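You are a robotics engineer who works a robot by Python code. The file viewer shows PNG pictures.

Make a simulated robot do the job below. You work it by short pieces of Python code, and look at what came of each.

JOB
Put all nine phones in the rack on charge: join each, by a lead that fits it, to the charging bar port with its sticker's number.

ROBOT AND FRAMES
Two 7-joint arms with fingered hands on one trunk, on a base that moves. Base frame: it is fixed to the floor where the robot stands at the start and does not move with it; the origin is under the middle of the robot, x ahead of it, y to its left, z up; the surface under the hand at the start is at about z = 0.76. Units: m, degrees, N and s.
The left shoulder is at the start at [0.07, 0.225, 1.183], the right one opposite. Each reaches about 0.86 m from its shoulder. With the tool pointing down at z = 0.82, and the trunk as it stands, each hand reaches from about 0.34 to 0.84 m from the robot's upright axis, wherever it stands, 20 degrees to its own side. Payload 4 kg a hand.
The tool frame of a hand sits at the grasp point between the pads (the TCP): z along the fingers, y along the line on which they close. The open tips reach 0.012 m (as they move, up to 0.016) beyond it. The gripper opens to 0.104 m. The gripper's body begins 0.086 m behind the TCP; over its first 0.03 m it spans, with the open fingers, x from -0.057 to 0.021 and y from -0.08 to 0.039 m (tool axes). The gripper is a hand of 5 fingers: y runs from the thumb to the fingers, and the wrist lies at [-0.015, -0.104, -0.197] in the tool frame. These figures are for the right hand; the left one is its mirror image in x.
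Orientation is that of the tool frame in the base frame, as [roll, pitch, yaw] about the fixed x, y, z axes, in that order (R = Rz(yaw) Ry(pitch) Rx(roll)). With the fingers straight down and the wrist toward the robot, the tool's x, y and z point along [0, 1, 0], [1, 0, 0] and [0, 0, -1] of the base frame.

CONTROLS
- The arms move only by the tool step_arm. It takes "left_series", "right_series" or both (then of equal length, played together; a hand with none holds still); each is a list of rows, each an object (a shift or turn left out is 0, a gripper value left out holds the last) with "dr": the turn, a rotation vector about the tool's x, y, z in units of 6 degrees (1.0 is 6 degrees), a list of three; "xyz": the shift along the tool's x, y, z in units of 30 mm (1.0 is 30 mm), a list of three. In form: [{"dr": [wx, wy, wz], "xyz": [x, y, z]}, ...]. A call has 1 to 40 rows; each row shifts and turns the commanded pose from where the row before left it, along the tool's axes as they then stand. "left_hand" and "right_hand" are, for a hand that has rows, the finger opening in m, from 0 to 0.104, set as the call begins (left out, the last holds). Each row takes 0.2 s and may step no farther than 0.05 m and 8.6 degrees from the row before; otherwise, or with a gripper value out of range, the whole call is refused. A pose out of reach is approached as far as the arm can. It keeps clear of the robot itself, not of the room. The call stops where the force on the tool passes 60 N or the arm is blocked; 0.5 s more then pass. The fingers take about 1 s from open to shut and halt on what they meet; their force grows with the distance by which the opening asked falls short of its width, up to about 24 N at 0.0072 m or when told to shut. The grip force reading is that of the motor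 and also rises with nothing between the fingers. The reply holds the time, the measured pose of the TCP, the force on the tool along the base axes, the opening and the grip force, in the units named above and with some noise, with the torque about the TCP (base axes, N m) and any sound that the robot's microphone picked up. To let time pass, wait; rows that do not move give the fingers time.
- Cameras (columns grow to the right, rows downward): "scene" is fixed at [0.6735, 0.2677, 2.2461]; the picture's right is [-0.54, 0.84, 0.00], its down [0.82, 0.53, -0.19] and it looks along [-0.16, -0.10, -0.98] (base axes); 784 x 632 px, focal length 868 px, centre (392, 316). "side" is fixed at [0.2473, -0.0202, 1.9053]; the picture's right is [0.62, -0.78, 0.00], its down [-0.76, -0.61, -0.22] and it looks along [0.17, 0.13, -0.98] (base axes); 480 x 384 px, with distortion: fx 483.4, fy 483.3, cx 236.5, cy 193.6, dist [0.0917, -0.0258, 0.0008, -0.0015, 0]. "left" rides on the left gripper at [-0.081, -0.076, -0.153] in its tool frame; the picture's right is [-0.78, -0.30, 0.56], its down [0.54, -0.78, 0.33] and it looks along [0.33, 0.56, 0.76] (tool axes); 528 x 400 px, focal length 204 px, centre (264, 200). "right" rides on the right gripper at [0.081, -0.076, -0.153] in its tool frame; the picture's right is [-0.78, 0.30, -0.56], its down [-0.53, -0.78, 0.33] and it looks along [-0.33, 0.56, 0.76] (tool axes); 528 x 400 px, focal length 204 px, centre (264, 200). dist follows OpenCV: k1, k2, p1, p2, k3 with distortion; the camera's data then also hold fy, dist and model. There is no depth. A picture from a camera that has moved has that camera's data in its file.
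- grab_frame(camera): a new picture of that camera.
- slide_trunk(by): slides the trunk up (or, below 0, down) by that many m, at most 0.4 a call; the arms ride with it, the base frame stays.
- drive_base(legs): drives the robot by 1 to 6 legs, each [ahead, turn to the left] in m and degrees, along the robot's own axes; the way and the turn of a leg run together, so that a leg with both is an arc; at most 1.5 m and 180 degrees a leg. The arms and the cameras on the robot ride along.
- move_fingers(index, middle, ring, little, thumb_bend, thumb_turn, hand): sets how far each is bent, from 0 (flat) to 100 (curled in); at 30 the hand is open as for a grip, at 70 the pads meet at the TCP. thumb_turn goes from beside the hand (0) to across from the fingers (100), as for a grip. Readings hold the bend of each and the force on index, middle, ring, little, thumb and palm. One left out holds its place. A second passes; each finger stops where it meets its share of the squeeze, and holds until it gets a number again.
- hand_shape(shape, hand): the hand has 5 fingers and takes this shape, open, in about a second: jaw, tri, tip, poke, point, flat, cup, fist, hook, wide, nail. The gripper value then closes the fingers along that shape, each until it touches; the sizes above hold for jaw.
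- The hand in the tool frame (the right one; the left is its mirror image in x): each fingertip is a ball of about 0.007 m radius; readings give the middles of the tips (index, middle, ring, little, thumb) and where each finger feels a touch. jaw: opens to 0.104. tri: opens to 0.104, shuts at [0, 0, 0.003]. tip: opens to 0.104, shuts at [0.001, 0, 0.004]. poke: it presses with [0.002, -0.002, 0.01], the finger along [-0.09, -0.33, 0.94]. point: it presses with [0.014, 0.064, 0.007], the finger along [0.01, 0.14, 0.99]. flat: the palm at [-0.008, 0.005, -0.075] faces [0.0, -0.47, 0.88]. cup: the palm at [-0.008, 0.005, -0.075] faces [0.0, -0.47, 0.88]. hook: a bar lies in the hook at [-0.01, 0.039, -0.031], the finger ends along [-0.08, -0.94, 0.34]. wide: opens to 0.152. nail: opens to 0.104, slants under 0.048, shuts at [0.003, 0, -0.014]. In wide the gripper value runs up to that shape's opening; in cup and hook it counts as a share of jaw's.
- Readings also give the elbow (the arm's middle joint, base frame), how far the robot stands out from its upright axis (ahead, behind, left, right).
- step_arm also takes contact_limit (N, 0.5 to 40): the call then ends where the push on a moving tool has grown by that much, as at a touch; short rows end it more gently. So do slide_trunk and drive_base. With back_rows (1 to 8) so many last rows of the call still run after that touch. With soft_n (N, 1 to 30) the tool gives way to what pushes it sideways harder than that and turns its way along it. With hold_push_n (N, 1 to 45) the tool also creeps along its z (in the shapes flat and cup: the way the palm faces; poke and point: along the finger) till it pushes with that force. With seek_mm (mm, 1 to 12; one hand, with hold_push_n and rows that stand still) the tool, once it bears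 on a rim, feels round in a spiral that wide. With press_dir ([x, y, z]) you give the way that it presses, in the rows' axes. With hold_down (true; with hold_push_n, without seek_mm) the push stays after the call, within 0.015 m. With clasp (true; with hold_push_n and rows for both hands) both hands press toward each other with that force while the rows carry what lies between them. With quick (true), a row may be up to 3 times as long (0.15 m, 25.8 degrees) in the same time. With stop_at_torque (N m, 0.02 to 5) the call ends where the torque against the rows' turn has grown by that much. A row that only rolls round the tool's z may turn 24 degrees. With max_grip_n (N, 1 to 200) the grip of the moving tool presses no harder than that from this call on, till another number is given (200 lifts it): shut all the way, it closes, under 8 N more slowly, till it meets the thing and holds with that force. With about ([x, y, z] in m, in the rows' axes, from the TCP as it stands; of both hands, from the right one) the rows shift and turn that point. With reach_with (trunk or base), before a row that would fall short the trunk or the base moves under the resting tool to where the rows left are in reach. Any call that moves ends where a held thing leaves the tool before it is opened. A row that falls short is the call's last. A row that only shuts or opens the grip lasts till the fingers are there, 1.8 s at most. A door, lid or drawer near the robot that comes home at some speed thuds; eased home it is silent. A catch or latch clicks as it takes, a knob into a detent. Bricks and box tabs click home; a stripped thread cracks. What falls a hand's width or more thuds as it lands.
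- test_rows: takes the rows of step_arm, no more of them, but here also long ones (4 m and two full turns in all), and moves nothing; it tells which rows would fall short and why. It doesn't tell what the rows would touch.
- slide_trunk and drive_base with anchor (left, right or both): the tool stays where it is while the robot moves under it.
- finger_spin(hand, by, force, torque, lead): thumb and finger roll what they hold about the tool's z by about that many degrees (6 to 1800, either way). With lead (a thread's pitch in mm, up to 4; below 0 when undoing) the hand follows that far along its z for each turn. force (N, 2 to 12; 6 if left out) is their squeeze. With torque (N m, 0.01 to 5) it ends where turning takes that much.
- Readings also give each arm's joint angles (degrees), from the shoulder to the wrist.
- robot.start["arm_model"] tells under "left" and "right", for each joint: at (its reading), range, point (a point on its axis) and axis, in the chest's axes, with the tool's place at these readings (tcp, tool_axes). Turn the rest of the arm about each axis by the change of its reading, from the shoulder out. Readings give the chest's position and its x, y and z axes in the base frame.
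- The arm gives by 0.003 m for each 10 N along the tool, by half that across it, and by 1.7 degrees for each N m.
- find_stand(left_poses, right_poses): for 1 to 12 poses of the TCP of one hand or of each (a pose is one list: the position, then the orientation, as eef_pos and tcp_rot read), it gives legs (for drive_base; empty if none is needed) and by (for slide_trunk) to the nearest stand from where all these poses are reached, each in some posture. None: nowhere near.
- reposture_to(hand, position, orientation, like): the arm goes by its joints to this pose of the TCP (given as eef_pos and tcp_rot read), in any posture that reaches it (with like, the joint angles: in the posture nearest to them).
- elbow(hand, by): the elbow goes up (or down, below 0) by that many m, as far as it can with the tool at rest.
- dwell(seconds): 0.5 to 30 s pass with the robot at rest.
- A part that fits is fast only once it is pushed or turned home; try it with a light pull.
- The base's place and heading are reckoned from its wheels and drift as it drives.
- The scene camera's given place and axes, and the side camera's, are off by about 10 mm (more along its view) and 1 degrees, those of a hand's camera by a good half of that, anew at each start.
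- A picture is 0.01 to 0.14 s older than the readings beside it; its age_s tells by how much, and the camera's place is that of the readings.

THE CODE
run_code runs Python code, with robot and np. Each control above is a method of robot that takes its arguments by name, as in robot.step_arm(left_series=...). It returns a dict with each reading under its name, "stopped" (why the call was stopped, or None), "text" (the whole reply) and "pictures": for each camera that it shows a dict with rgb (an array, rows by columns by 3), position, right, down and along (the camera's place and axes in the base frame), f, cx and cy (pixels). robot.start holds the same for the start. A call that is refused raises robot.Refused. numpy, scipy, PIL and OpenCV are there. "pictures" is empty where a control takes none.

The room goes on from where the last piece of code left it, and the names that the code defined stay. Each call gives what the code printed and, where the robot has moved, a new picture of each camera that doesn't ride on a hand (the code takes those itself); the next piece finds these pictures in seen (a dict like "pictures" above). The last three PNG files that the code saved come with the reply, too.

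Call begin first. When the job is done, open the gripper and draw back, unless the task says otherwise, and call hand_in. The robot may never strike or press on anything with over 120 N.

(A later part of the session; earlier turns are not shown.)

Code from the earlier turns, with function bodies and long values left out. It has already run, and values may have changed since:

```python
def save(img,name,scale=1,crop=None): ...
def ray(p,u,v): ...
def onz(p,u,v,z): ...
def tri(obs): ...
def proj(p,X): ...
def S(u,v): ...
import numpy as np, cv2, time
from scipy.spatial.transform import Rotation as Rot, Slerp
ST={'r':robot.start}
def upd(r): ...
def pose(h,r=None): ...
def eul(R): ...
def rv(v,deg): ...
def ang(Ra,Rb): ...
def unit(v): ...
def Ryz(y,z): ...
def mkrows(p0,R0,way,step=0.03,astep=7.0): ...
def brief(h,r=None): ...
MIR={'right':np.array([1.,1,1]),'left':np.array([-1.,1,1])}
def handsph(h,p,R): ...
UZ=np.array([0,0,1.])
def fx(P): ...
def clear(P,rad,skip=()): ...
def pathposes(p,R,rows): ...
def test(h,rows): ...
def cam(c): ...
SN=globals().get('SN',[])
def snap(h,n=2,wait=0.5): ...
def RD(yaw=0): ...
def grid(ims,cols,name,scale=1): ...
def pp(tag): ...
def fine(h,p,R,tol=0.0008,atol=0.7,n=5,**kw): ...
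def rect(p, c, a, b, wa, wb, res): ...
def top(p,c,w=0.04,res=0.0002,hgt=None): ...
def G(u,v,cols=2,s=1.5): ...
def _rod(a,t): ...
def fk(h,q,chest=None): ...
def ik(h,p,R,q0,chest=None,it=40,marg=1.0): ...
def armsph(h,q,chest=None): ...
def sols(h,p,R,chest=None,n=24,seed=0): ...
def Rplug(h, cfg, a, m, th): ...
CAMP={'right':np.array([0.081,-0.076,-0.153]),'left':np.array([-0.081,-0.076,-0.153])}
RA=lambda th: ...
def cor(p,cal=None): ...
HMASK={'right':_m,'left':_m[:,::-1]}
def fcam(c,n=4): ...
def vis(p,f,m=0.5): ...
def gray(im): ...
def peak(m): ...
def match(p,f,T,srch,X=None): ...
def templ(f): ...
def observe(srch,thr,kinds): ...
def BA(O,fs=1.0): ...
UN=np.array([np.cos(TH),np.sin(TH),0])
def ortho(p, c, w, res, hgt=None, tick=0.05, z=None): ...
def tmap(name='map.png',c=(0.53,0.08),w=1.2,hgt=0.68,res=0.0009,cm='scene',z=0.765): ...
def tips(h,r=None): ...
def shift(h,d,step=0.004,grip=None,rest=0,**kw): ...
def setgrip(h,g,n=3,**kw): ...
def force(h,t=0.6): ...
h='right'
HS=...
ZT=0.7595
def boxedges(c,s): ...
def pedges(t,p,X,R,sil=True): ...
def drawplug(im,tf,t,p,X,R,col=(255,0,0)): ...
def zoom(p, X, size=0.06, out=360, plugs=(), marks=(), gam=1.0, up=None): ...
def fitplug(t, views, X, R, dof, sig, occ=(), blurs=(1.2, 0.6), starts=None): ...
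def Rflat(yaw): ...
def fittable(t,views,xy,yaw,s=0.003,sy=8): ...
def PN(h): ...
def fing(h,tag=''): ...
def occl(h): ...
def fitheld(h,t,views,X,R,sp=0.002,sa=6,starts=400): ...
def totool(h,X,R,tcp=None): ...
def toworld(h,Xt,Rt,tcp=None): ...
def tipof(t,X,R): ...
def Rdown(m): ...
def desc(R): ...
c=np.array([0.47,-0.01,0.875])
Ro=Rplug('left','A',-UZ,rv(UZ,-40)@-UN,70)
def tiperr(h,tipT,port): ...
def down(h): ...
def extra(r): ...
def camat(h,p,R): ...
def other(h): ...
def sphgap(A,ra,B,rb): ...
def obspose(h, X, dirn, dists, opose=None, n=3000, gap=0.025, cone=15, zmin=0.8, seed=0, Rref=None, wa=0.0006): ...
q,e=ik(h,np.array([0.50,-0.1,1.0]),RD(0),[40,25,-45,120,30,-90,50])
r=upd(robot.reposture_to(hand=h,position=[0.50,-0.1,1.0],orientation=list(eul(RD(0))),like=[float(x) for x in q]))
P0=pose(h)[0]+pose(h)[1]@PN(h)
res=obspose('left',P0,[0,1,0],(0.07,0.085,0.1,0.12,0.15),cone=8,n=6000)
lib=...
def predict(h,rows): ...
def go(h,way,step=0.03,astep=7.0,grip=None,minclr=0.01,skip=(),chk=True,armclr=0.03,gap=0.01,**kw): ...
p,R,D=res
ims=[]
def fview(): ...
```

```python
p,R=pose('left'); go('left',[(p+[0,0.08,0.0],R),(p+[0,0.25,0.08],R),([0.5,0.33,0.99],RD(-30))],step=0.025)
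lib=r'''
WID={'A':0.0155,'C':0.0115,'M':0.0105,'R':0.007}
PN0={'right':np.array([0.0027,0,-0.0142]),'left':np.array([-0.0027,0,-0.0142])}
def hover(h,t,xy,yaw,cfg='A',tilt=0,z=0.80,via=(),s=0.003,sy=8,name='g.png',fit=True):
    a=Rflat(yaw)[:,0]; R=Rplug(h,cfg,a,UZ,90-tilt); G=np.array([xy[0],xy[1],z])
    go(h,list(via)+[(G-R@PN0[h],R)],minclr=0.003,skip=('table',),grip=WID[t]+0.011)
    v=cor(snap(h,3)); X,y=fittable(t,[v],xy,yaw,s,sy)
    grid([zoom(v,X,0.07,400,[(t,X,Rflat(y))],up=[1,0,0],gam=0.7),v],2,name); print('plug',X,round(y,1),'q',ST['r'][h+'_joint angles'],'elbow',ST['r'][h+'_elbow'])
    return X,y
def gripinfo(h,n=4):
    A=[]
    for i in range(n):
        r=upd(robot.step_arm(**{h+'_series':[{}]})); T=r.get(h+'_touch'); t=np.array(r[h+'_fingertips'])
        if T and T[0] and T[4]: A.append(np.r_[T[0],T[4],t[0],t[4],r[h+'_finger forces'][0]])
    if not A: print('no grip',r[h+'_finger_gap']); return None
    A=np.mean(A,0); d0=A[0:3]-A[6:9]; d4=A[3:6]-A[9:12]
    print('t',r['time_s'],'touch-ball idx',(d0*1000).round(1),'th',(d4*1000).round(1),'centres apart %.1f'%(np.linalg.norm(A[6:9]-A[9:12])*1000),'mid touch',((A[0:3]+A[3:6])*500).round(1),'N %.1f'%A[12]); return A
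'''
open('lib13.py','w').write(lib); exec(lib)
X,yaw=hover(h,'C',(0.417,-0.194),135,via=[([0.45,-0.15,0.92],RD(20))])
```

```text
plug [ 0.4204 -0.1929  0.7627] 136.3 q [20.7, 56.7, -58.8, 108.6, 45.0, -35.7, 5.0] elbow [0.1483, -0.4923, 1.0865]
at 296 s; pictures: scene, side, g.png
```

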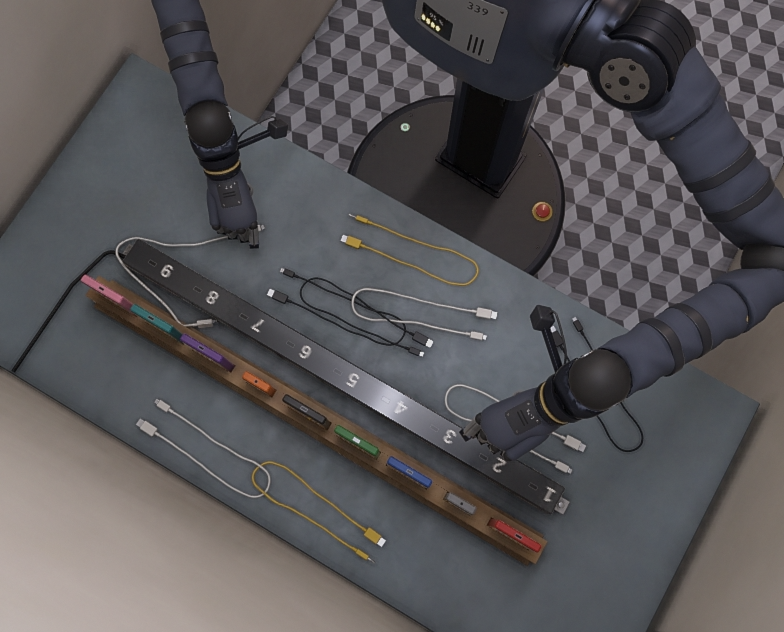

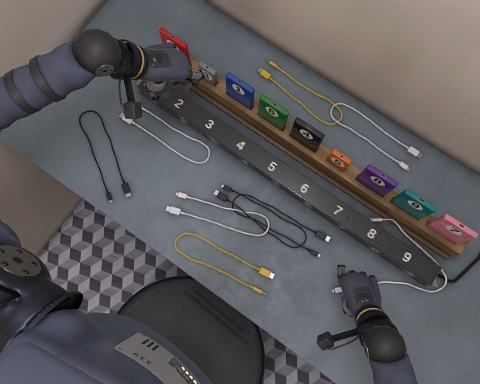

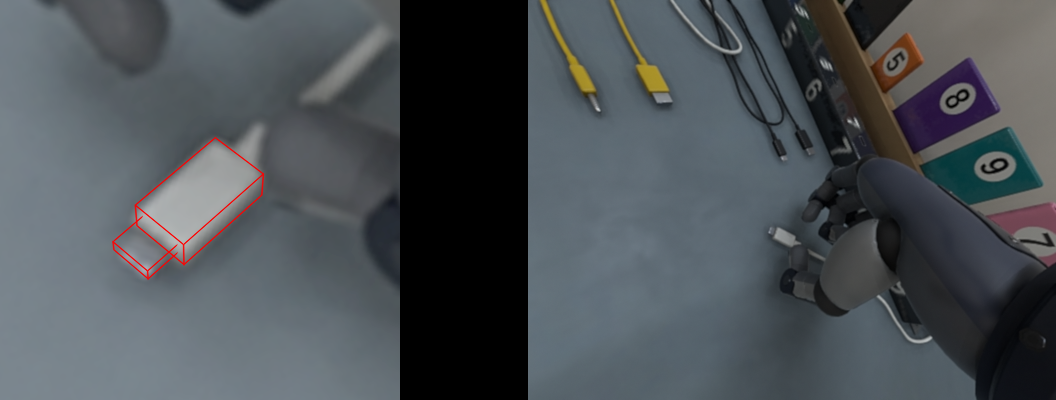

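```python
lib=r'''
def pick(h,t,X,yaw,cfg='A',tilt=0,back=0.001,push=4,roll=2.0,lift=0.016,N=5,N2=None,open_=0.010):
    a=Rflat(yaw)[:,0]; R=Rplug(h,cfg,a,UZ,90-tilt)
    # roll so that the thumb comes as low as the index
    Rs=[rv(a,s*roll)@R for s in (1,-1)]; R=min(Rs,key=lambda Q:-Q[2,1])
    G=X-a*back; G[2]=ZT+0.0087+0.007
    go(h,(G+UZ*0.006-R@PN0[h],R),minclr=None,grip=WID[t]+open_,step=0.012)
    for i in range(4):
        e=G-(pose(h)[0]+pose(h)[1]@PN0[h])
        if np.hypot(e[0],e[1])<0.0011 and abs(e[2])<0.003 and ang(pose(h)[1],R)<1.2: break
        p,Q=pose(h); upd(robot.step_arm(**{h+'_series':mkrows(p,Q,[(G-R@PN0[h],R)],0.006,3)}))
    r=upd(robot.step_arm(**{h+'_series':[{}]*6},hold_push_n=push,press_dir=down(h)))
    e=pose(h)[0]+pose(h)[1]@PN0[h]-G; print('down: along %.1f across %.1f'%(e@a*1000,e@np.cross(UZ,a)*1000),'tip heights',((tips(h)[[0,4],2]-ZT)*1000).round(1),r[h+'_finger forces'],r.get(h+'_touch'))
    r=setgrip(h,0.0,5,max_grip_n=N,hold_push_n=push,press_dir=down(h)); print('shut: heights',((tips(h)[[0,4],2]-ZT)*1000).round(1),r[h+'_finger_gap'],r[h+'_finger forces'],r['stopped'])
    if N2: r=setgrip(h,0.0,4,max_grip_n=N2,hold_push_n=push,press_dir=down(h))
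    Xt,Rt=totool(h,X,Rflat(yaw))
    if lift: r=shift(h,[0,0,lift],0.008); print('lift',r['stopped'])
    return Xt,Rt
'''
open('lib14.py','w').write(lib); exec(lib)
upd(robot.elbow(hand=h,by=-0.07)); print(ST['r']['right_elbow'])
Xt,Rt=pick(h,'C',X,yaw); print(Xt)
gripinfo(h); s1=cor(snap(h,2,0))
setgrip(h,0.0,4,max_grip_n=24); gripinfo(h); s2=cor(snap(h,2,0))
upd(robot.dwell(seconds=8)); gripinfo(h); s3=cor(snap(h,2,0))
grid([zoom(s,toworld(h,Xt,Rt,s['tcp'])[0],0.06,500,[('C',)+toworld(h,Xt,Rt,s['tcp'])],up=[1,0,0],gam=0.7) for s in (s1,s2,s3)],3,'g.png')
```

```text
[0.0892, -0.4444, 1.0204]
down: along 1.5 across -0.8 tip heights [7.  7.6] [0.8, 0.1, 0.0, 0.0, 2.5, 0.0] [[0.0058, 0.0139, -0.0063], None, None, None, [-0.0001, -0.0199, -0.0084]]
shut: heights [7.5 9.1] 0.0081 [5.0, 0.0, 0.1, 0.1, 5.9, 0.1] None
lift None
[ 0.0029 -0.0013 -0.0097]
t 304.1 touch-ball idx [-1.3 -5.6  1.2] th [-1.5  4.4  2.2] centres apart 22.3 mid touch [  2.3  -2.1 -12.7] N 4.1
t 306.3 touch-ball idx [-3.  -4.9  4.6] th [-2.6  5.5  5.8] centres apart 22.0 mid touch [-0.1 -2.1 -8.6] N 20.0
t 315.5 touch-ball idx [-3.1 -4.3  4.5] th [-2.6  5.6  5.6] centres apart 22.2 mid touch [ 0.3 -1.9 -8.2] N 20.2
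at 316 s; pictures: scene, side, g.png
```

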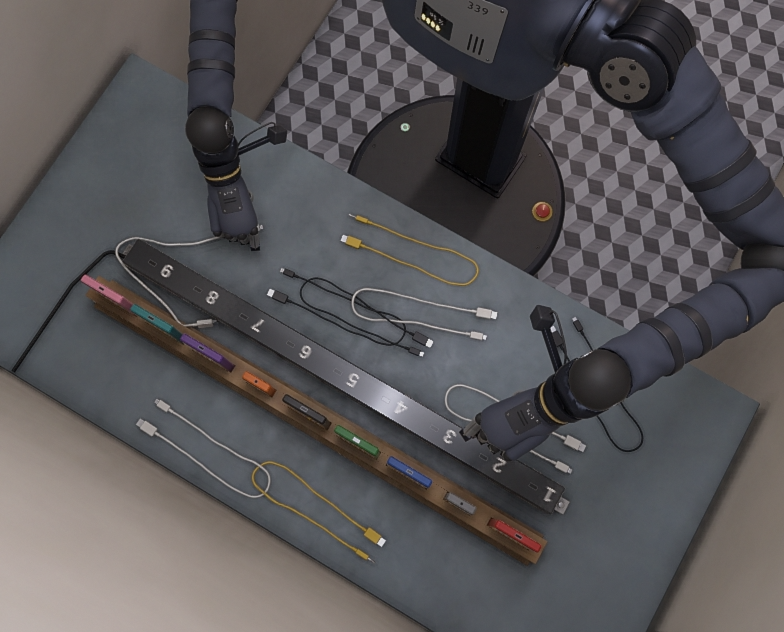

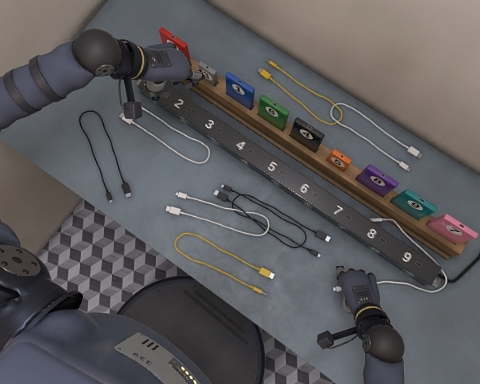

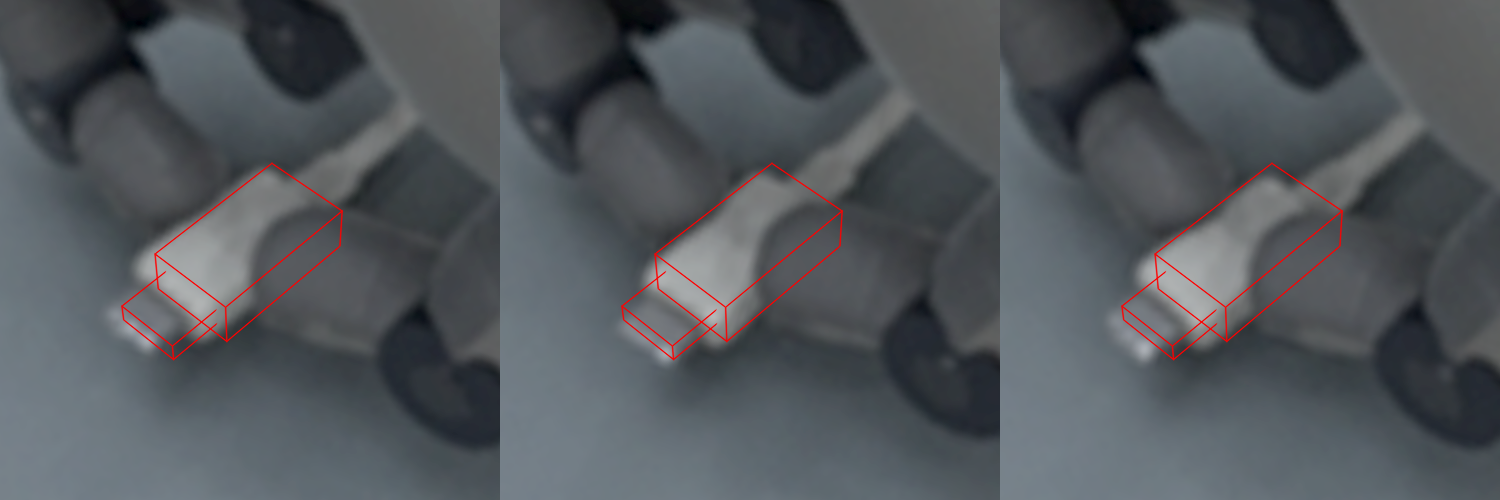

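```python
setgrip(h,0.0,3,max_grip_n=12); gripinfo(h,2)
p,R0=pose(h)
RI=Rplug(h,'A',-UZ,-UN,75)
way=[(p+[0.02,-0.02,0.1],R0),([0.56,-0.22,1.02],Rplug(h,'A',-UZ,-UN,45)),([0.61,-0.2,1.13],RI),([0.61,-0.18,1.25],RI)]
print(predict(h,mkrows(p,R0,way))[1][::3].round())
go(h,way,step=0.02,astep=6,minclr=None); brief(h); gripinfo(h,2)
sl=cor(snap('left',2,0)); save(sl,'g.png',1.6)
```

```text
t 317.3 touch-ball idx [-2.9 -5.4  5.2] th [-3.3  5.8  5.5] centres apart 24.2 mid touch [ 0.8 -2.6 -8.8] N 11.6
[[  3.  44. -30. 107.  50. -48. -18.]
 [  7.  50. -25. 115.  56. -56. -14.]
 [ 13.  52. -27. 116.  60. -54. -29.]
 [ 20.  54. -28. 116.  66. -52. -47.]
 [ 26.  55. -29. 113.  75. -51. -69.]
 [ 28.  54. -26. 114.  74. -44. -80.]
 [ 29.  51. -24. 115.  68. -34. -86.]
 [ 39.  49. -24. 117.  66. -45. -78.]]
right pos [ 0.6115 -0.1767  1.2498] rot [179.4, 74.6, -177.3] F [0.0, -0.2, -0.5] gap 0.005 ff [12.6, 0.1, 0.0, 0.0, 12.6, 0.0] q [48.5, 47.5, -24.7, 116.6, 67.1, -51.3, -73.3] stop None
t 324.8 touch-ball idx [-2.8 -5.3  4.8] th [-2.   5.5  5.2] centres apart 22.3 mid touch [ 0.4 -1.7 -9.2] N 11.9
at 325 s; pictures: scene, side, g.png
```

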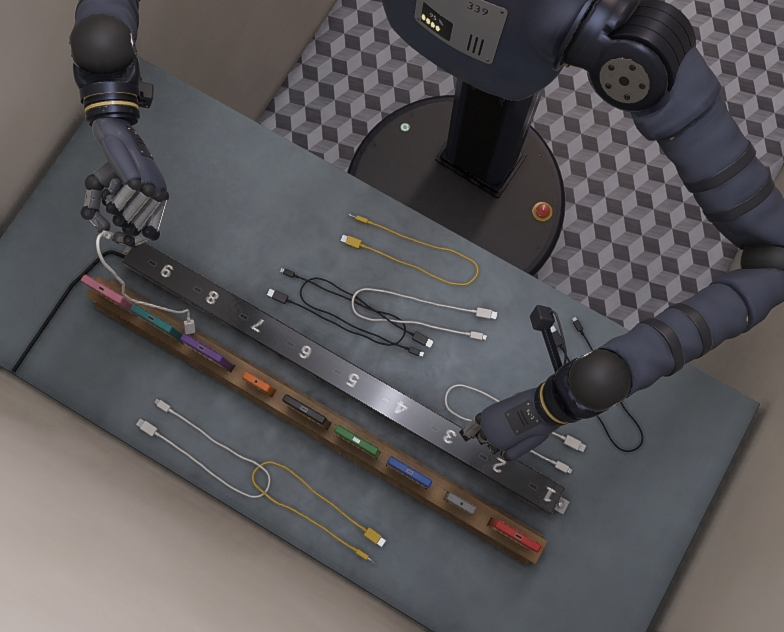

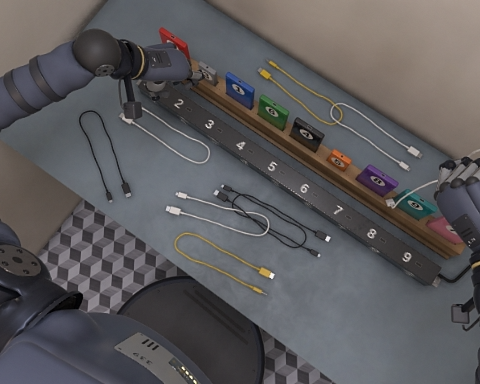

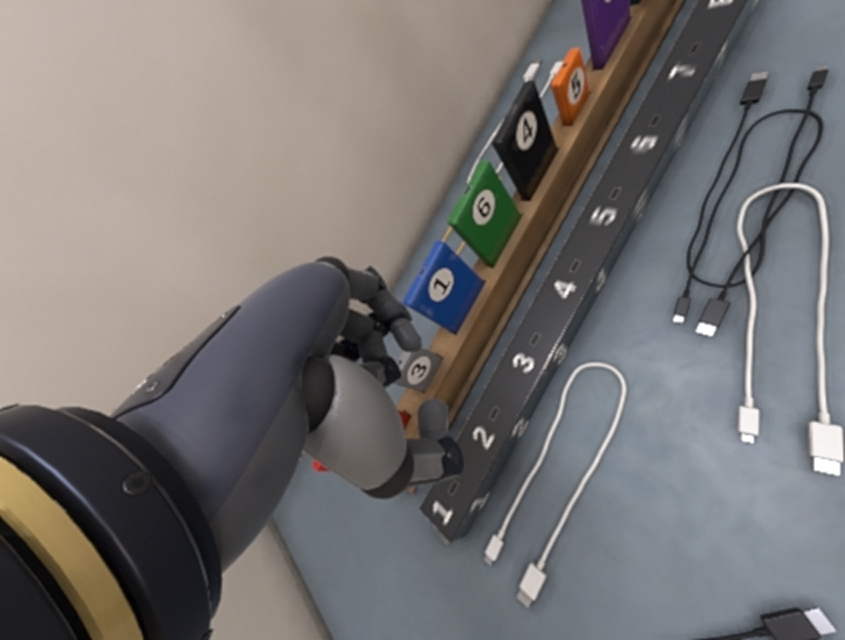

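```python
def fixed(n=2): return cor(fcam('scene',n)),cor(fcam('side',n))
a,b=fixed(); print(tri([(a,189,327),(b,391,203)]))
go(h,([0.50,-0.16,1.25],Rplug(h,'A',-UZ,-UN,60)),step=0.015,minclr=None)
go(h,([0.43,-0.15,1.17],Rplug(h,'A',-UZ,-UN,60)),step=0.012,minclr=None); brief(h)
Ro=Rplug('left','A',-UZ,rv(UZ,-35)@-UN,70); c=np.array([0.46,0.2,0.97]); go('left',(c-Ro@CAMP['left'],Ro))
sl=cor(snap('left',2,0)); save(zoom(sl,np.array([0.45,-0.16,0.95]),0.55,700),'g.png')
```

```text
(array([ 0.6257, -0.1587,  0.8569]), array([0.0016, 0.0016]))
Traceback (most recent call last):
  File "code38", line 5, in <module>
    go(h,([0.43,-0.15,1.17],Rplug(h,'A',-UZ,-UN,60)),step=0.012,minclr=None); brief(h)
    ~~^^^^^^^^^^^^^^^^^^^^^^^^^^^^^^^^^^^^^^^^^^^^^^^^^^^^^^^^^^^^^^^^^^^^^^
RuntimeError: right hand would fall short: row 7, 8, 9 (row 7: joint 4 at its end (1 is at the shoulder); short by 0.013 m and 0.0 degrees; the last pose is in reach with the trunk moved by -0.1 m; with reach_with the robot looks for a place from which the rows are in reach)
at 328 s; pictures: scene, side
```

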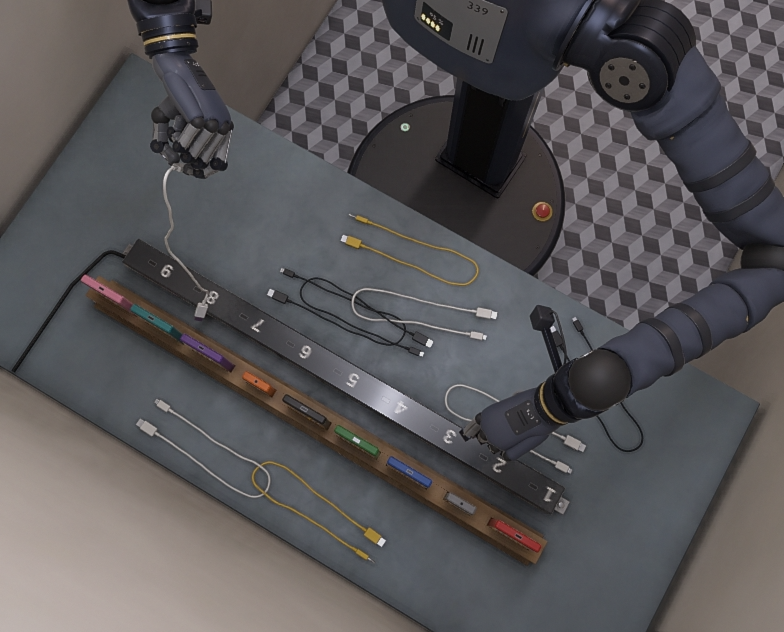

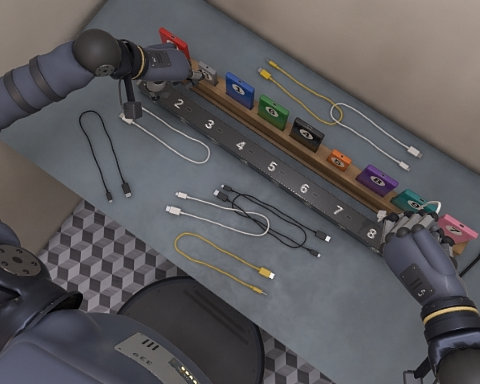

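```python
Ry=Rplug(h,'A',-UZ,rv(UZ,65)@-UN,65)
way=[([0.42,-0.2,1.24],Ry),([0.39,-0.22,1.17],Ry)]
c,q,g=predict(h,mkrows(*pose(h),way)); print(c,q[-1].round())
go(h,way,step=0.012,astep=5,minclr=None); brief(h); print(ST['r']['right_elbow'])
Ro=Rplug('left','A',-UZ,rv(UZ,-35)@-UN,70); c=np.array([0.46,0.22,0.95]); go('left',(c-Ro@CAMP['left'],Ro))
sl=cor(snap('left',2,0)); save(zoom(sl,np.array([0.42,-0.16,0.95]),0.55,700),'g.png')
```

```text
(0.0267, 'wallR', 2) [  25.   54.   -1.  110.  136.  -99. -130.]
Traceback (most recent call last):
  File "code39", line 5, in <module>
    go(h,way,step=0.012,astep=5,minclr=None); brief(h); print(ST['r']['right_elbow'])
    ~~^^^^^^^^^^^^^^^^^^^^^^^^^^^^^^^^^^^^^^
RuntimeError: arm clearance (0.028, 'wallR', 2) [  25.2858   52.5685   -0.0405  109.7174  135.4605 -100.1748 -129.6236]
at 328 s; pictures: none, as the robot has not moved
```

```python
print(ST['r']['right_elbow']); upd(robot.elbow(hand=h,by=-0.12)); print(ST['r']['right_elbow'])
Ry=Rplug(h,'A',-UZ,rv(UZ,55)@-UN,65)
way=[([0.44,-0.18,1.22],Ry),([0.39,-0.19,1.16],Ry)]
c,q,g=predict(h,mkrows(*pose(h),way)); print(c,q[-1].round())
go(h,way,step=0.012,astep=5,minclr=None); brief(h); print(ST['r']['right_elbow'])
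Ro=Rplug('left','A',-UZ,rv(UZ,-35)@-UN,70); c=np.array([0.46,0.22,0.95]); go('left',(c-Ro@CAMP['left'],Ro))
sl=cor(snap('left',2,0)); save(zoom(sl,np.array([0.42,-0.16,0.95]),0.55,700),'g.png')
```

```text
[0.2415, -0.4838, 1.1535]
[0.3041, -0.3327, 1.0586]
(0.1379, 'wallR', 6) [  25.   24.   19.  119.  116. -114. -108.]
STOPPED stopped in row 17 (right hand): the held thing left the tool; the commanded pose is now the measured one
right pos [ 0.4212 -0.1883  1.1915] rot [-179.6, 64.9, -122.0] F [0.4, 0.2, -0.7] gap 0.0 ff [0.0, 0.0, 0.0, 0.1, 0.0, 0.0] q [30.3, 38.5, 5.9, 113.8, 121.4, -99.9, -113.0] stop stopped in row 17 (right hand): the held thing left the tool; the commanded pose is now the measured one
[0.217, -0.4309, 1.0546]
at 342 s; pictures: scene, side, g.png
```

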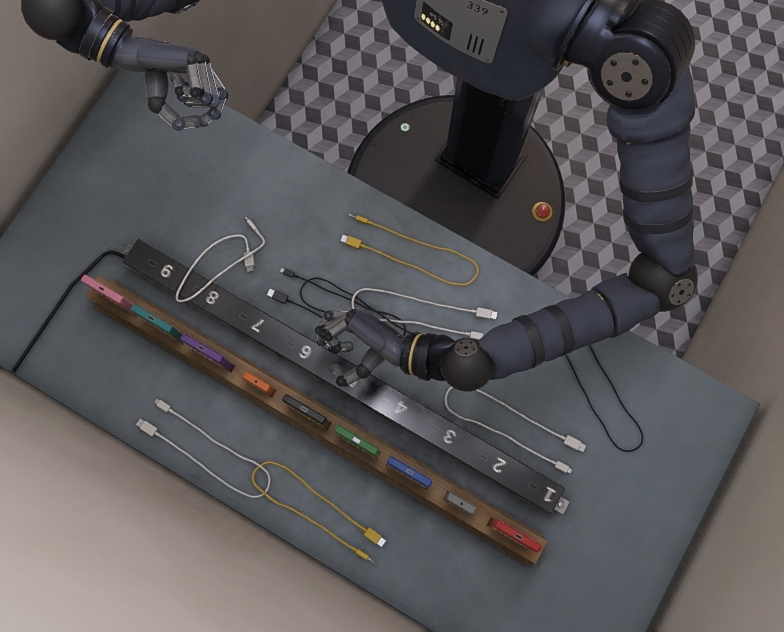

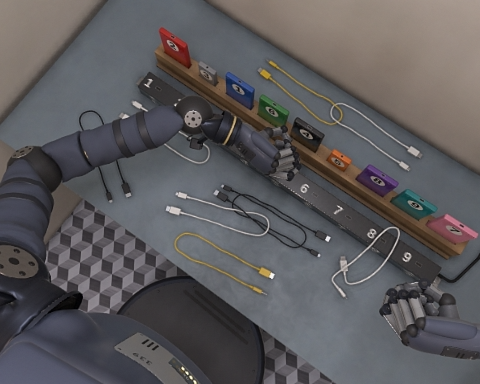

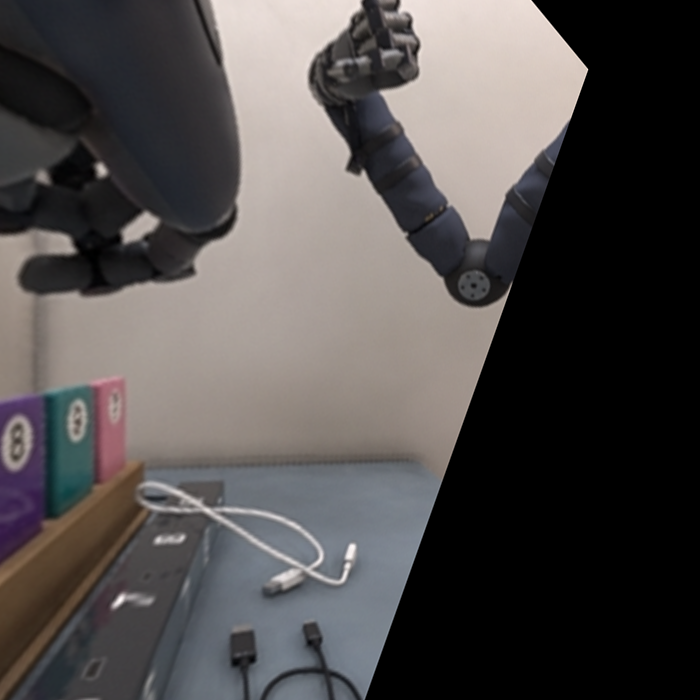

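```python
setgrip(h,0.03)
q,e=ik(h,np.array([0.46,-0.25,0.95]),RD(0),[20,40,-40,115,30,-70,40]); print(q,e)
go(h,[([0.48,-0.2,1.08],Rplug(h,'A',-UZ,-UN,40)),([0.47,-0.22,0.97],RD(30))]); brief(h); print(ST['r']['right_elbow'])
go(h,([0.44,-0.27,0.88],RD(0))); s=cor(snap(h,3))
Ro=Rplug('left','A',-UZ,rv(UZ,-55)@-UN,60); c=np.array([0.42,0.08,0.90]); go('left',(c-Ro@CAMP['left'],Ro)); sl=cor(snap('left',3))
C0=np.array([0.45,-0.19,0.77])
grid([ortho(s,C0,0.2,0.0003),zoom(sl,C0,0.2,666)],2,'g.png')
```

```text
[ 17.6133  53.9446 -30.3382 129.0246  29.8699 -80.0788  48.6878] 2.471874185576399e-06
right pos [ 0.469  -0.2174  0.9671] rot [179.9, -0.1, 119.9] F [-0.4, 0.6, -0.9] gap 0.0297 ff [0.1, 0.0, 0.1, 0.0, 0.0, 0.1] q [12.8, 29.2, -5.9, 124.0, 41.3, -91.1, -2.9] stop None
[0.1541, -0.3833, 0.9875]
at 352 s; pictures: scene, side, g.png
```

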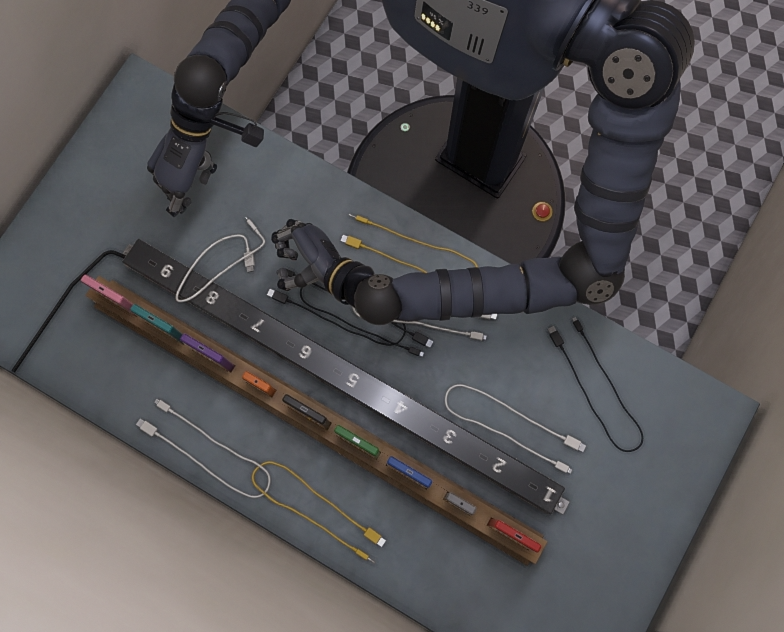

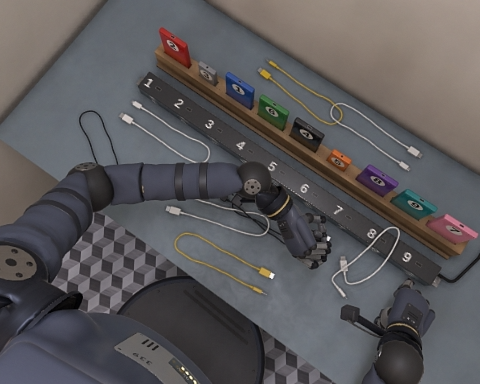

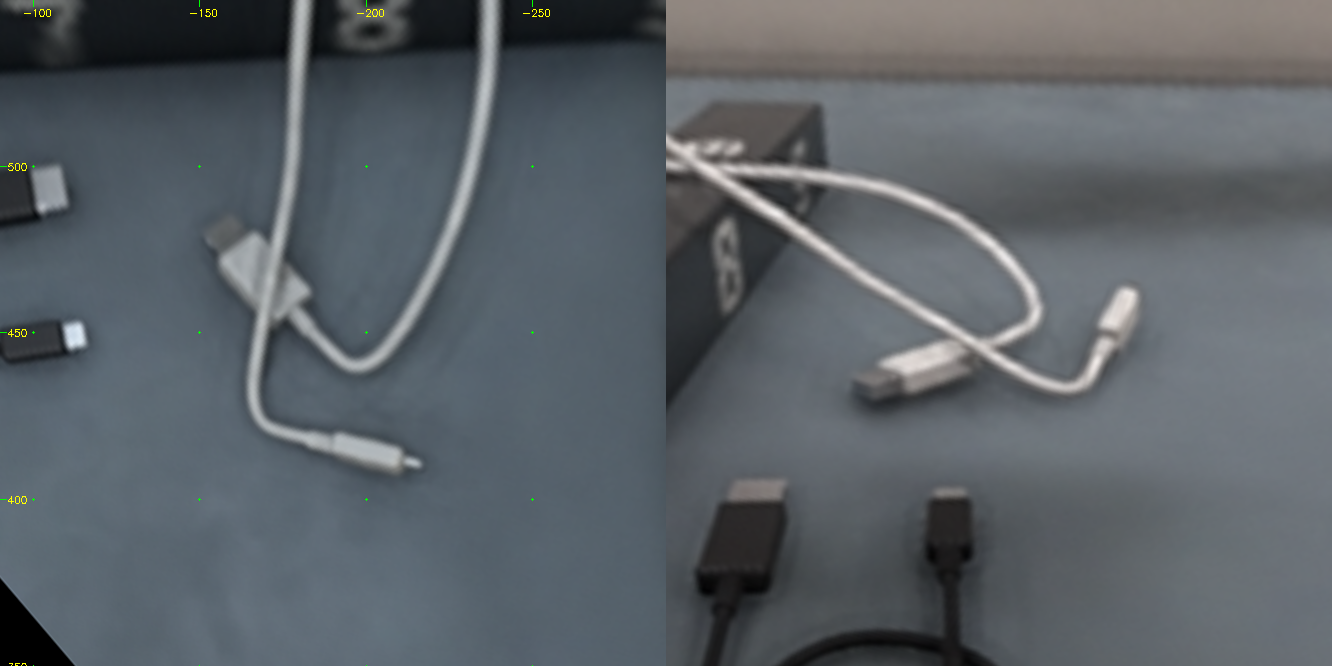

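```python
lib=r'''
def Rplg(yaw,pitch=0,roll=0): return rv(UZ,yaw)@rv([0,1,0],-pitch)@rv([1,0,0],roll)
def ypr(R): e=Rot.from_matrix(R).as_euler('ZYX',degrees=True); return np.array([e[0],-e[1],e[2]]).round(1)
def fitfree(t,views,X,R,sp=0.003,sa=10,starts=800,occ=()):
    X=np.array(X,float); sa=np.ones(3)*sa
    X1,R1,x=fitplug(t,views,X,R,lambda x:(X+x[:3],R@Rot.from_rotvec(np.radians(x[3:])).as_matrix()),[sp]*3+list(sa),occ=occ,starts=starts)
    return X1,R1
def pick2(q1,uv1,q2,uv2): return tri([(q1,*uv1),(q2,*uv2)])
'''
open('lib15.py','w').write(lib); exec(lib)
zl=zoom(sl,C0,0.2,666)
def oxy(u,v,c=C0,res=0.0003,W=666,H=666): return c+np.array([-(v-(H-1)/2)*res,-(u-(W-1)/2)*res,0])
Xs,e=tri([(s,*proj(s,oxy(368,455))),(zl,1118-666,318)]); print(Xs,e)
Xa,e=tri([(s,*proj(s,oxy(265,275))),(zl,935-666,364)]); print(Xa,e)
Xs,Rs=fitfree('C',[s,sl],Xs,Rplg(-102,5,90),0.0015,(15,6,6)); print(Xs,ypr(Rs))
Xa,Ra=fitfree('A',[s,sl],Xa,Rplg(48,0,0),0.0015,(15,6,6)); print(Xa,ypr(Ra))
grid([zoom(v,X_,0.06,400,[(t,X_,R_)]) for t,X_,R_ in (('C',Xs,Rs),('A',Xa,Ra)) for v in (s,sl)],4,'g.png')
```

```text
[ 0.4138 -0.2007  0.7717] [0.0009 0.0009]
[ 0.4665 -0.1697  0.7692] [0.001 0.001]
[ 0.4144 -0.1998  0.7716] [-105.3    6.8   98.8]
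[ 0.4661 -0.1694  0.7692] [43.8 -2.4 15.4]
at 352 s; pictures: g.png
```

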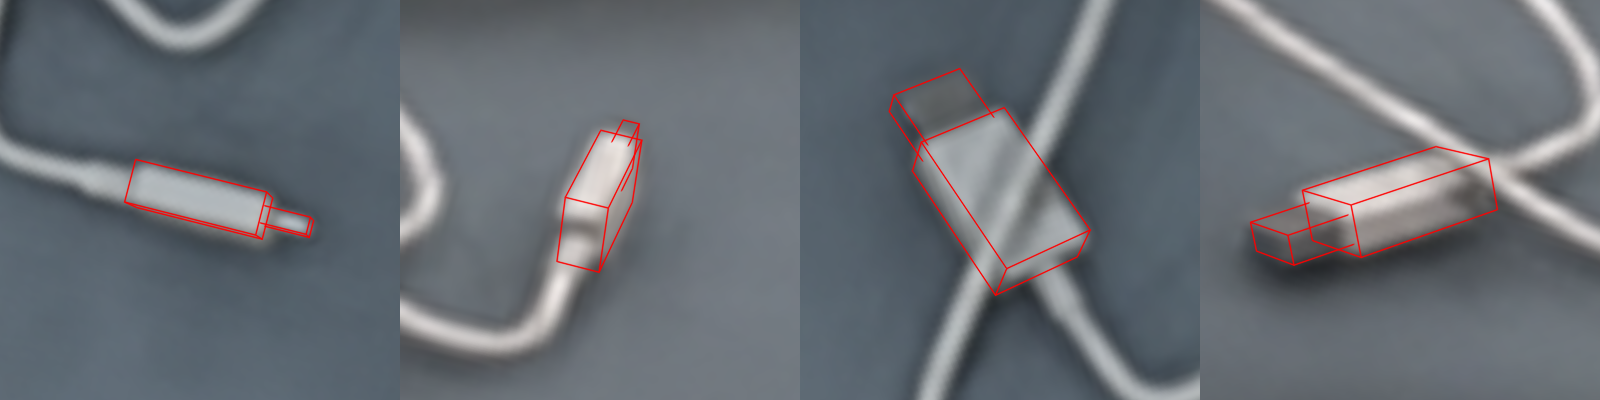

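```python
p,R=pose('left'); go('left',(p+[0.02,0.27,0.1],R))
lib=r'''
HSN=HS.copy()
HST=HS.copy(); HST[0]=[0.001,0.018,0.004,0.009]; HST[1]=[0.001,-0.018,0.003,0.009]; HST[2]=[0.002,0.04,-0.035,0.012]; HST[3]=[0.001,-0.028,-0.022,0.012]
def handsph(h,p,R):
    H=HST if ST['r'][h+'_shape']=='tip' else HSN
    return (H[:,:3]*MIR[h])@R.T+p, H[:,3]
PT0={'right':np.array([0.0005,-0.0005,0.0035]),'left':np.array([-0.0005,-0.0005,0.0035])}
def Rface(h,a,y,th):
    # pinch on the wide faces: tool y along the face normal y, plug tip toward the little finger by th
    a=unit(a); y=np.array(y,float); y=unit(y-a*(a@y)); R=Ryz(y,a); return R@rv([0,1,0],th if h=='right' else -th)
'''
open('lib16.py','w').write(lib); exec(lib)
upd(robot.hand_shape(shape='tip',hand=h)); setgrip(h,0.02)
a=Rs[:,0]; R=Rface(h,a,[1,0,0],47); print(R.T@a, R[:,2])
G=Xs-a*0.002
go(h,[(G+UZ*0.07-R@PT0[h],R),(G+UZ*0.022-R@PT0[h],R)],minclr=0.002); brief(h); print(ST['r']['right_elbow'])
s=cor(snap(h,3)); grid([zoom(s,Xs,0.07,500,[('C',Xs,Rs)],gam=0.7),s],2,'g.png')
```

```text
[-0.7314 -0.      0.682 ] [-0.1783 -0.7432 -0.6448]
right pos [ 0.4148 -0.195   0.7931] rot [177.5, 50.2, 73.1] F [0.1, -0.1, 0.1] gap 0.0196 ff [0.0, 0.0, 0.0, 0.1, 0.0, 0.1] q [4.3, 3.2, -40.5, 90.7, -55.0, -100.0, 31.5] stop None
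[0.1082, -0.228, 0.9382]
at 361 s; pictures: scene, side, g.png
```

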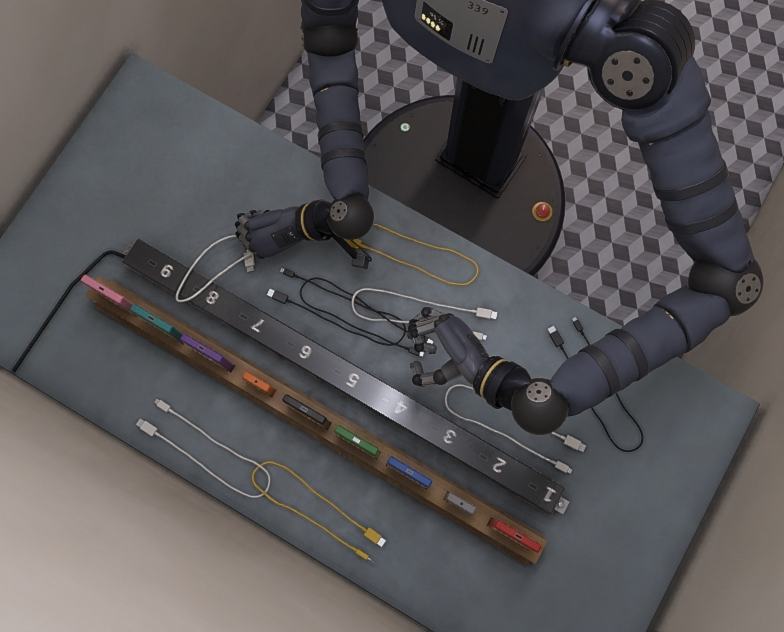

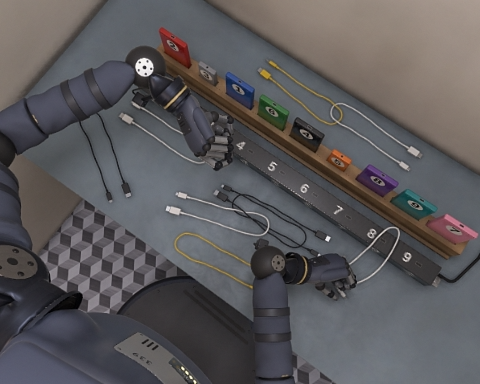

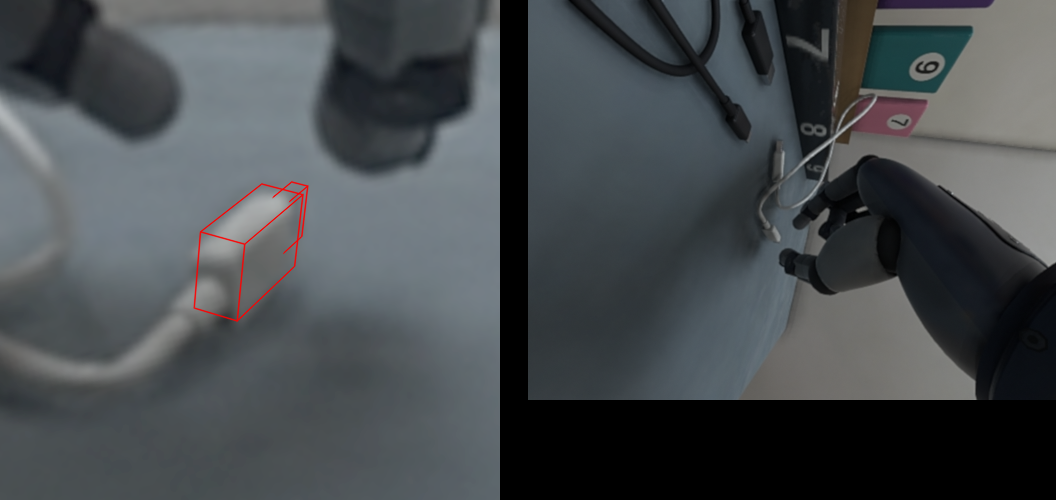

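```python
G=Xs-a*0.002-UZ*0.0005
go(h,(G+UZ*0.004-R@PT0[h],R),minclr=None,step=0.006); print(fine(h,G-R@PT0[h],R,0.0009,n=5)); fing(h)
r=setgrip(h,0.0,5,max_grip_n=6); fing(h,'shut'); Xt,Rt=totool(h,Xs,Rs)
r=setgrip(h,0.0,3,max_grip_n=15); gripinfo(h,2)
r=shift(h,[0,0,0.03],0.008); s1=cor(snap(h,2,0))
upd(robot.dwell(seconds=15)); gripinfo(h,2); s2=cor(snap(h,2,0))
grid([zoom(s,toworld(h,Xt,Rt,s['tcp'])[0],0.06,500,[('C',)+toworld(h,Xt,Rt,s['tcp'])],gam=0.7) for s in (s1,s2)],2,'g.png')
```

```text
0.0025054242241864034
 t 364.9 gap 0.0196 ff [0.0, 0.0, 0.0, 0.0, 0.1, 0.0] F [0.1, -0.1, 0.3] tips [-0.0002, 0.0162, 0.0039] [0.0, -0.0174, 0.0045] touch None pos [0.4173, -0.1943, 0.775] stop None []
shut t 367.0 gap 0.0 ff [7.1, 0.2, 0.1, 0.0, 7.1, 0.0] F [0.3, 0.0, -0.3] tips [0.0006, 0.0081, 0.0052] [0.0002, -0.0079, 0.0028] touch [[0.0015, 0.0043, 0.0036], None, None, None, [0.0001, -0.0034, 0.0038]] pos [0.4173, -0.1942, 0.7749] stop None []
t 368.3 touch-ball idx [-0.8 -3.2 -1.6] th [1.7 4.4 0.6] centres apart 14.7 mid touch [0.6 1.4 4. ] N 15.1
t 385.1 touch-ball idx [-0.8 -3.6 -1.2] th [0.8 4.  0.3] centres apart 14.7 mid touch [0.1 1.  4.1] N 15.0
at 385 s; pictures: scene, side, g.png
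```

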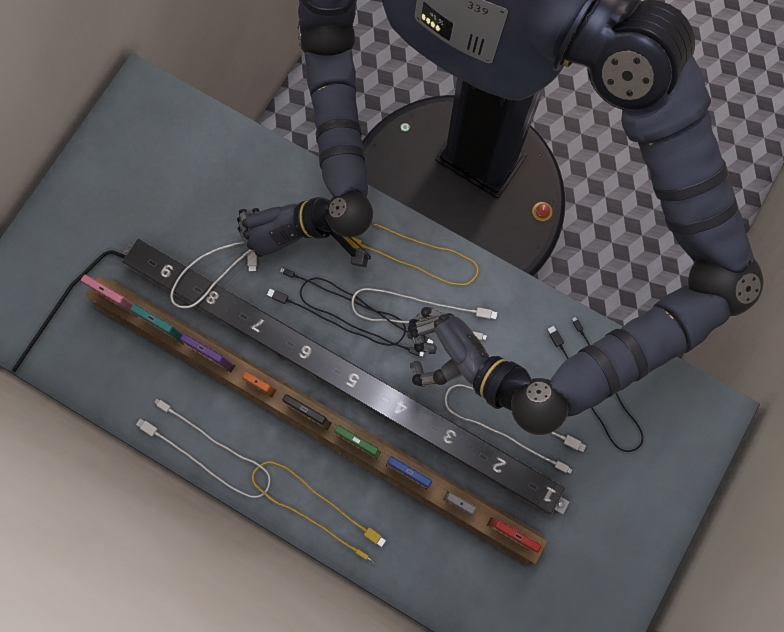

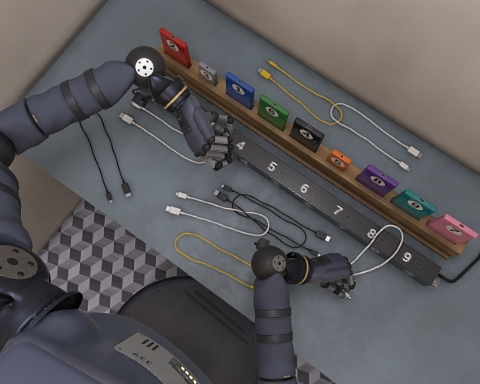

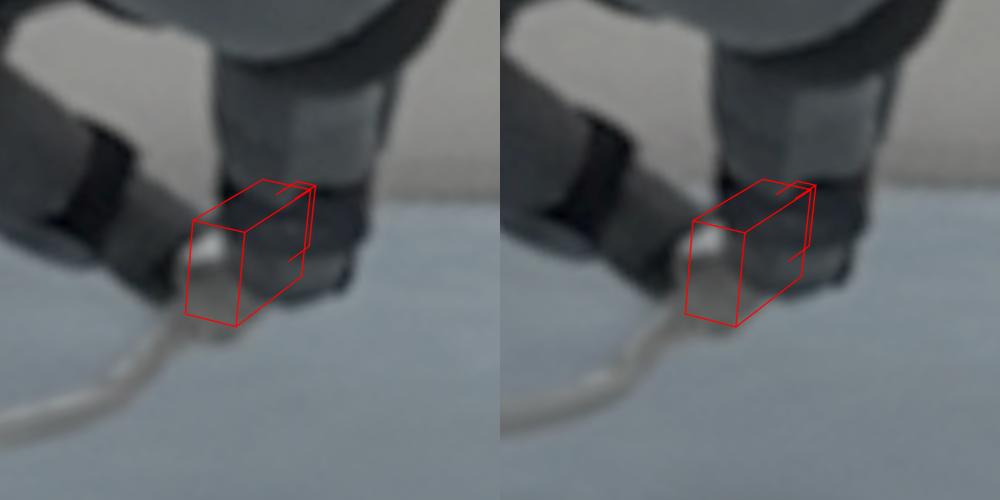

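```python
lib=r'''
def fine(h,p,R,tol=0.0008,atol=0.8,n=6,pt=np.zeros(3),wz=1.0,**kw):
    # bring tool point pt to p
    for i in range(n+1):
        q,Q=pose(h); e=p-(q+Q@pt); en=np.linalg.norm(e*[1,1,wz]); w=Rot.from_matrix(Q.T@R).as_rotvec(); wn=np.degrees(np.linalg.norm(w))
        if (en<tol and wn<atol) or i==n: break
        g=1.0 if en>0.004 else 0.65
        R1=Q@Rot.from_rotvec(w*(1 if wn>1.2 else 0.5 if wn>0.5 else 0)).as_matrix()
        r=upd(robot.step_arm(**{h+'_series':mkrows(q,Q,[(q+Q@pt+g*e-R1@pt,R1)],0.008,3)},**kw))
        if r['stopped']: print('STOPPED',r['stopped']); break
        if r['time_s']: pass
    return round(en*1000,1)
def obspose(h,X,dirn,dists,opose=None,n=3000,gap=0.025,cone=15,zmin=0.80,seed=0,Rref=None,wa=0.0006,mg=65,cl=0.02):
    o=other(h); B,rb=handsph(o,*(opose or pose(o)))
    if opose is None: B2,rb2=armsph(o,ST['r'][o+'_joint angles']); B=np.vstack([B,B2]); rb=np.r_[rb,rb2]
    rg=np.random.default_rng(seed); R0=pose(h)[1] if Rref is None else Rref; c0=camat(h,np.zeros(3),np.eye(3)); C=[]
    Rs=Rot.from_rotvec(rg.normal(size=(n,3))*0.6).as_matrix()@R0; ds=Rot.from_rotvec(rg.uniform(-1,1,(n,3))*np.radians(cone)).apply(unit(dirn))
    for R,d in zip(Rs,ds):
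        dt=R.T@-d; z=dt@c0['along']
        if z<0.5: continue
        u=264+c0['f']*(dt@c0['right'])/z; v=200+c0['f']*(dt@c0['down'])/z
        if not(mg<u<528-mg and mg<v<400-mg) or HMASK[h][max(0,int(v)-25):int(v)+25,max(0,int(u)-25):int(u)+25].any(): continue
        for D in dists:
            p=X+d*D-R@c0['position']; A,ra=handsph(h,p,R)
            if sphgap(A,ra,B,rb)>gap and clear(A,ra)[0]>cl and (A[:,2]-ra).min()>zmin:
                C.append((D*z**0.7+wa*ang(R,R0),p,R,D)); break
    C.sort(key=lambda x:x[0]); q0=ST['r'][h+'_joint angles']
    for c,p,R,D in C[:25]:
        q,e=ik(h,p,R,q0,it=60,marg=8)
        if e<1e-3 and q[5]<-10:
            A,ra=armsph(h,q)
            if clear(A,ra)[0]>0.04 and sphgap(A,ra,B,rb)>gap: return p,R,D
    return None
'''
open('lib17.py','w').write(lib); exec(lib)
RI=Rface(h,-UZ,UN,47); print(RI)
STN=np.array([0.52,-0.09,0.99])
p,R0=pose(h)
way=[(p+[0.02,0.0,0.08],R0),(STN-RI@PT0[h],RI)]
c,q,g=predict(h,mkrows(p,R0,way)); print(c,q[-1].round(),g)
go(h,way,step=0.015,astep=6,minclr=None); brief(h); gripinfo(h,1)
X0,R0=toworld(h,Xt,Rt)
o1=obspose('left',X0,[0.1,1,-0.1],(0.09,0.11,0.13,0.16,0.2),zmin=0.84); print(o1)
o2=obspose('left',X0,[-1,0.6,-0.15],(0.09,0.11,0.13,0.16,0.2),zmin=0.84); print(o2)
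```

```text
[[-0.0354  0.9987 -0.038 ]
 [ 0.6811  0.0519  0.7304]
 [ 0.7314  0.     -0.682 ]]
(0.1425, 'table', 3) [ 16. -14.  15. 113.  32. -94.   9.] 0.12429259664166838
right pos [ 0.5201 -0.0952  0.9924] rot [179.6, -47.0, 93.2] F [0.0, 0.1, 0.6] gap 0.0 ff [14.9, 0.0, 0.0, 0.0, 15.0, 0.1] q [12.7, 13.7, -4.5, 113.5, 47.8, -74.9, 30.8] stop None
t 390.6 touch-ball idx [-0.6 -4.2 -2. ] th [2.4 3.8 0.8] centres apart 14.7 mid touch [1.  0.7 4. ] N 14.8
(array([ 0.5748, -0.1285,  1.1193]), array([[ 0.1717, -0.7957,  0.5808],
       [ 0.3888, -0.487 , -0.7821],
       [ 0.9052,  0.3601,  0.2258]]), 0.09)
(array([ 0.6055, -0.0832,  1.0967]), array([[ 0.2417, -0.2178,  0.9456],
       [ 0.6049, -0.7282, -0.3223],
       [ 0.7587,  0.6499, -0.0443]]), 0.09)
at 391 s; pictures: scene, side
```

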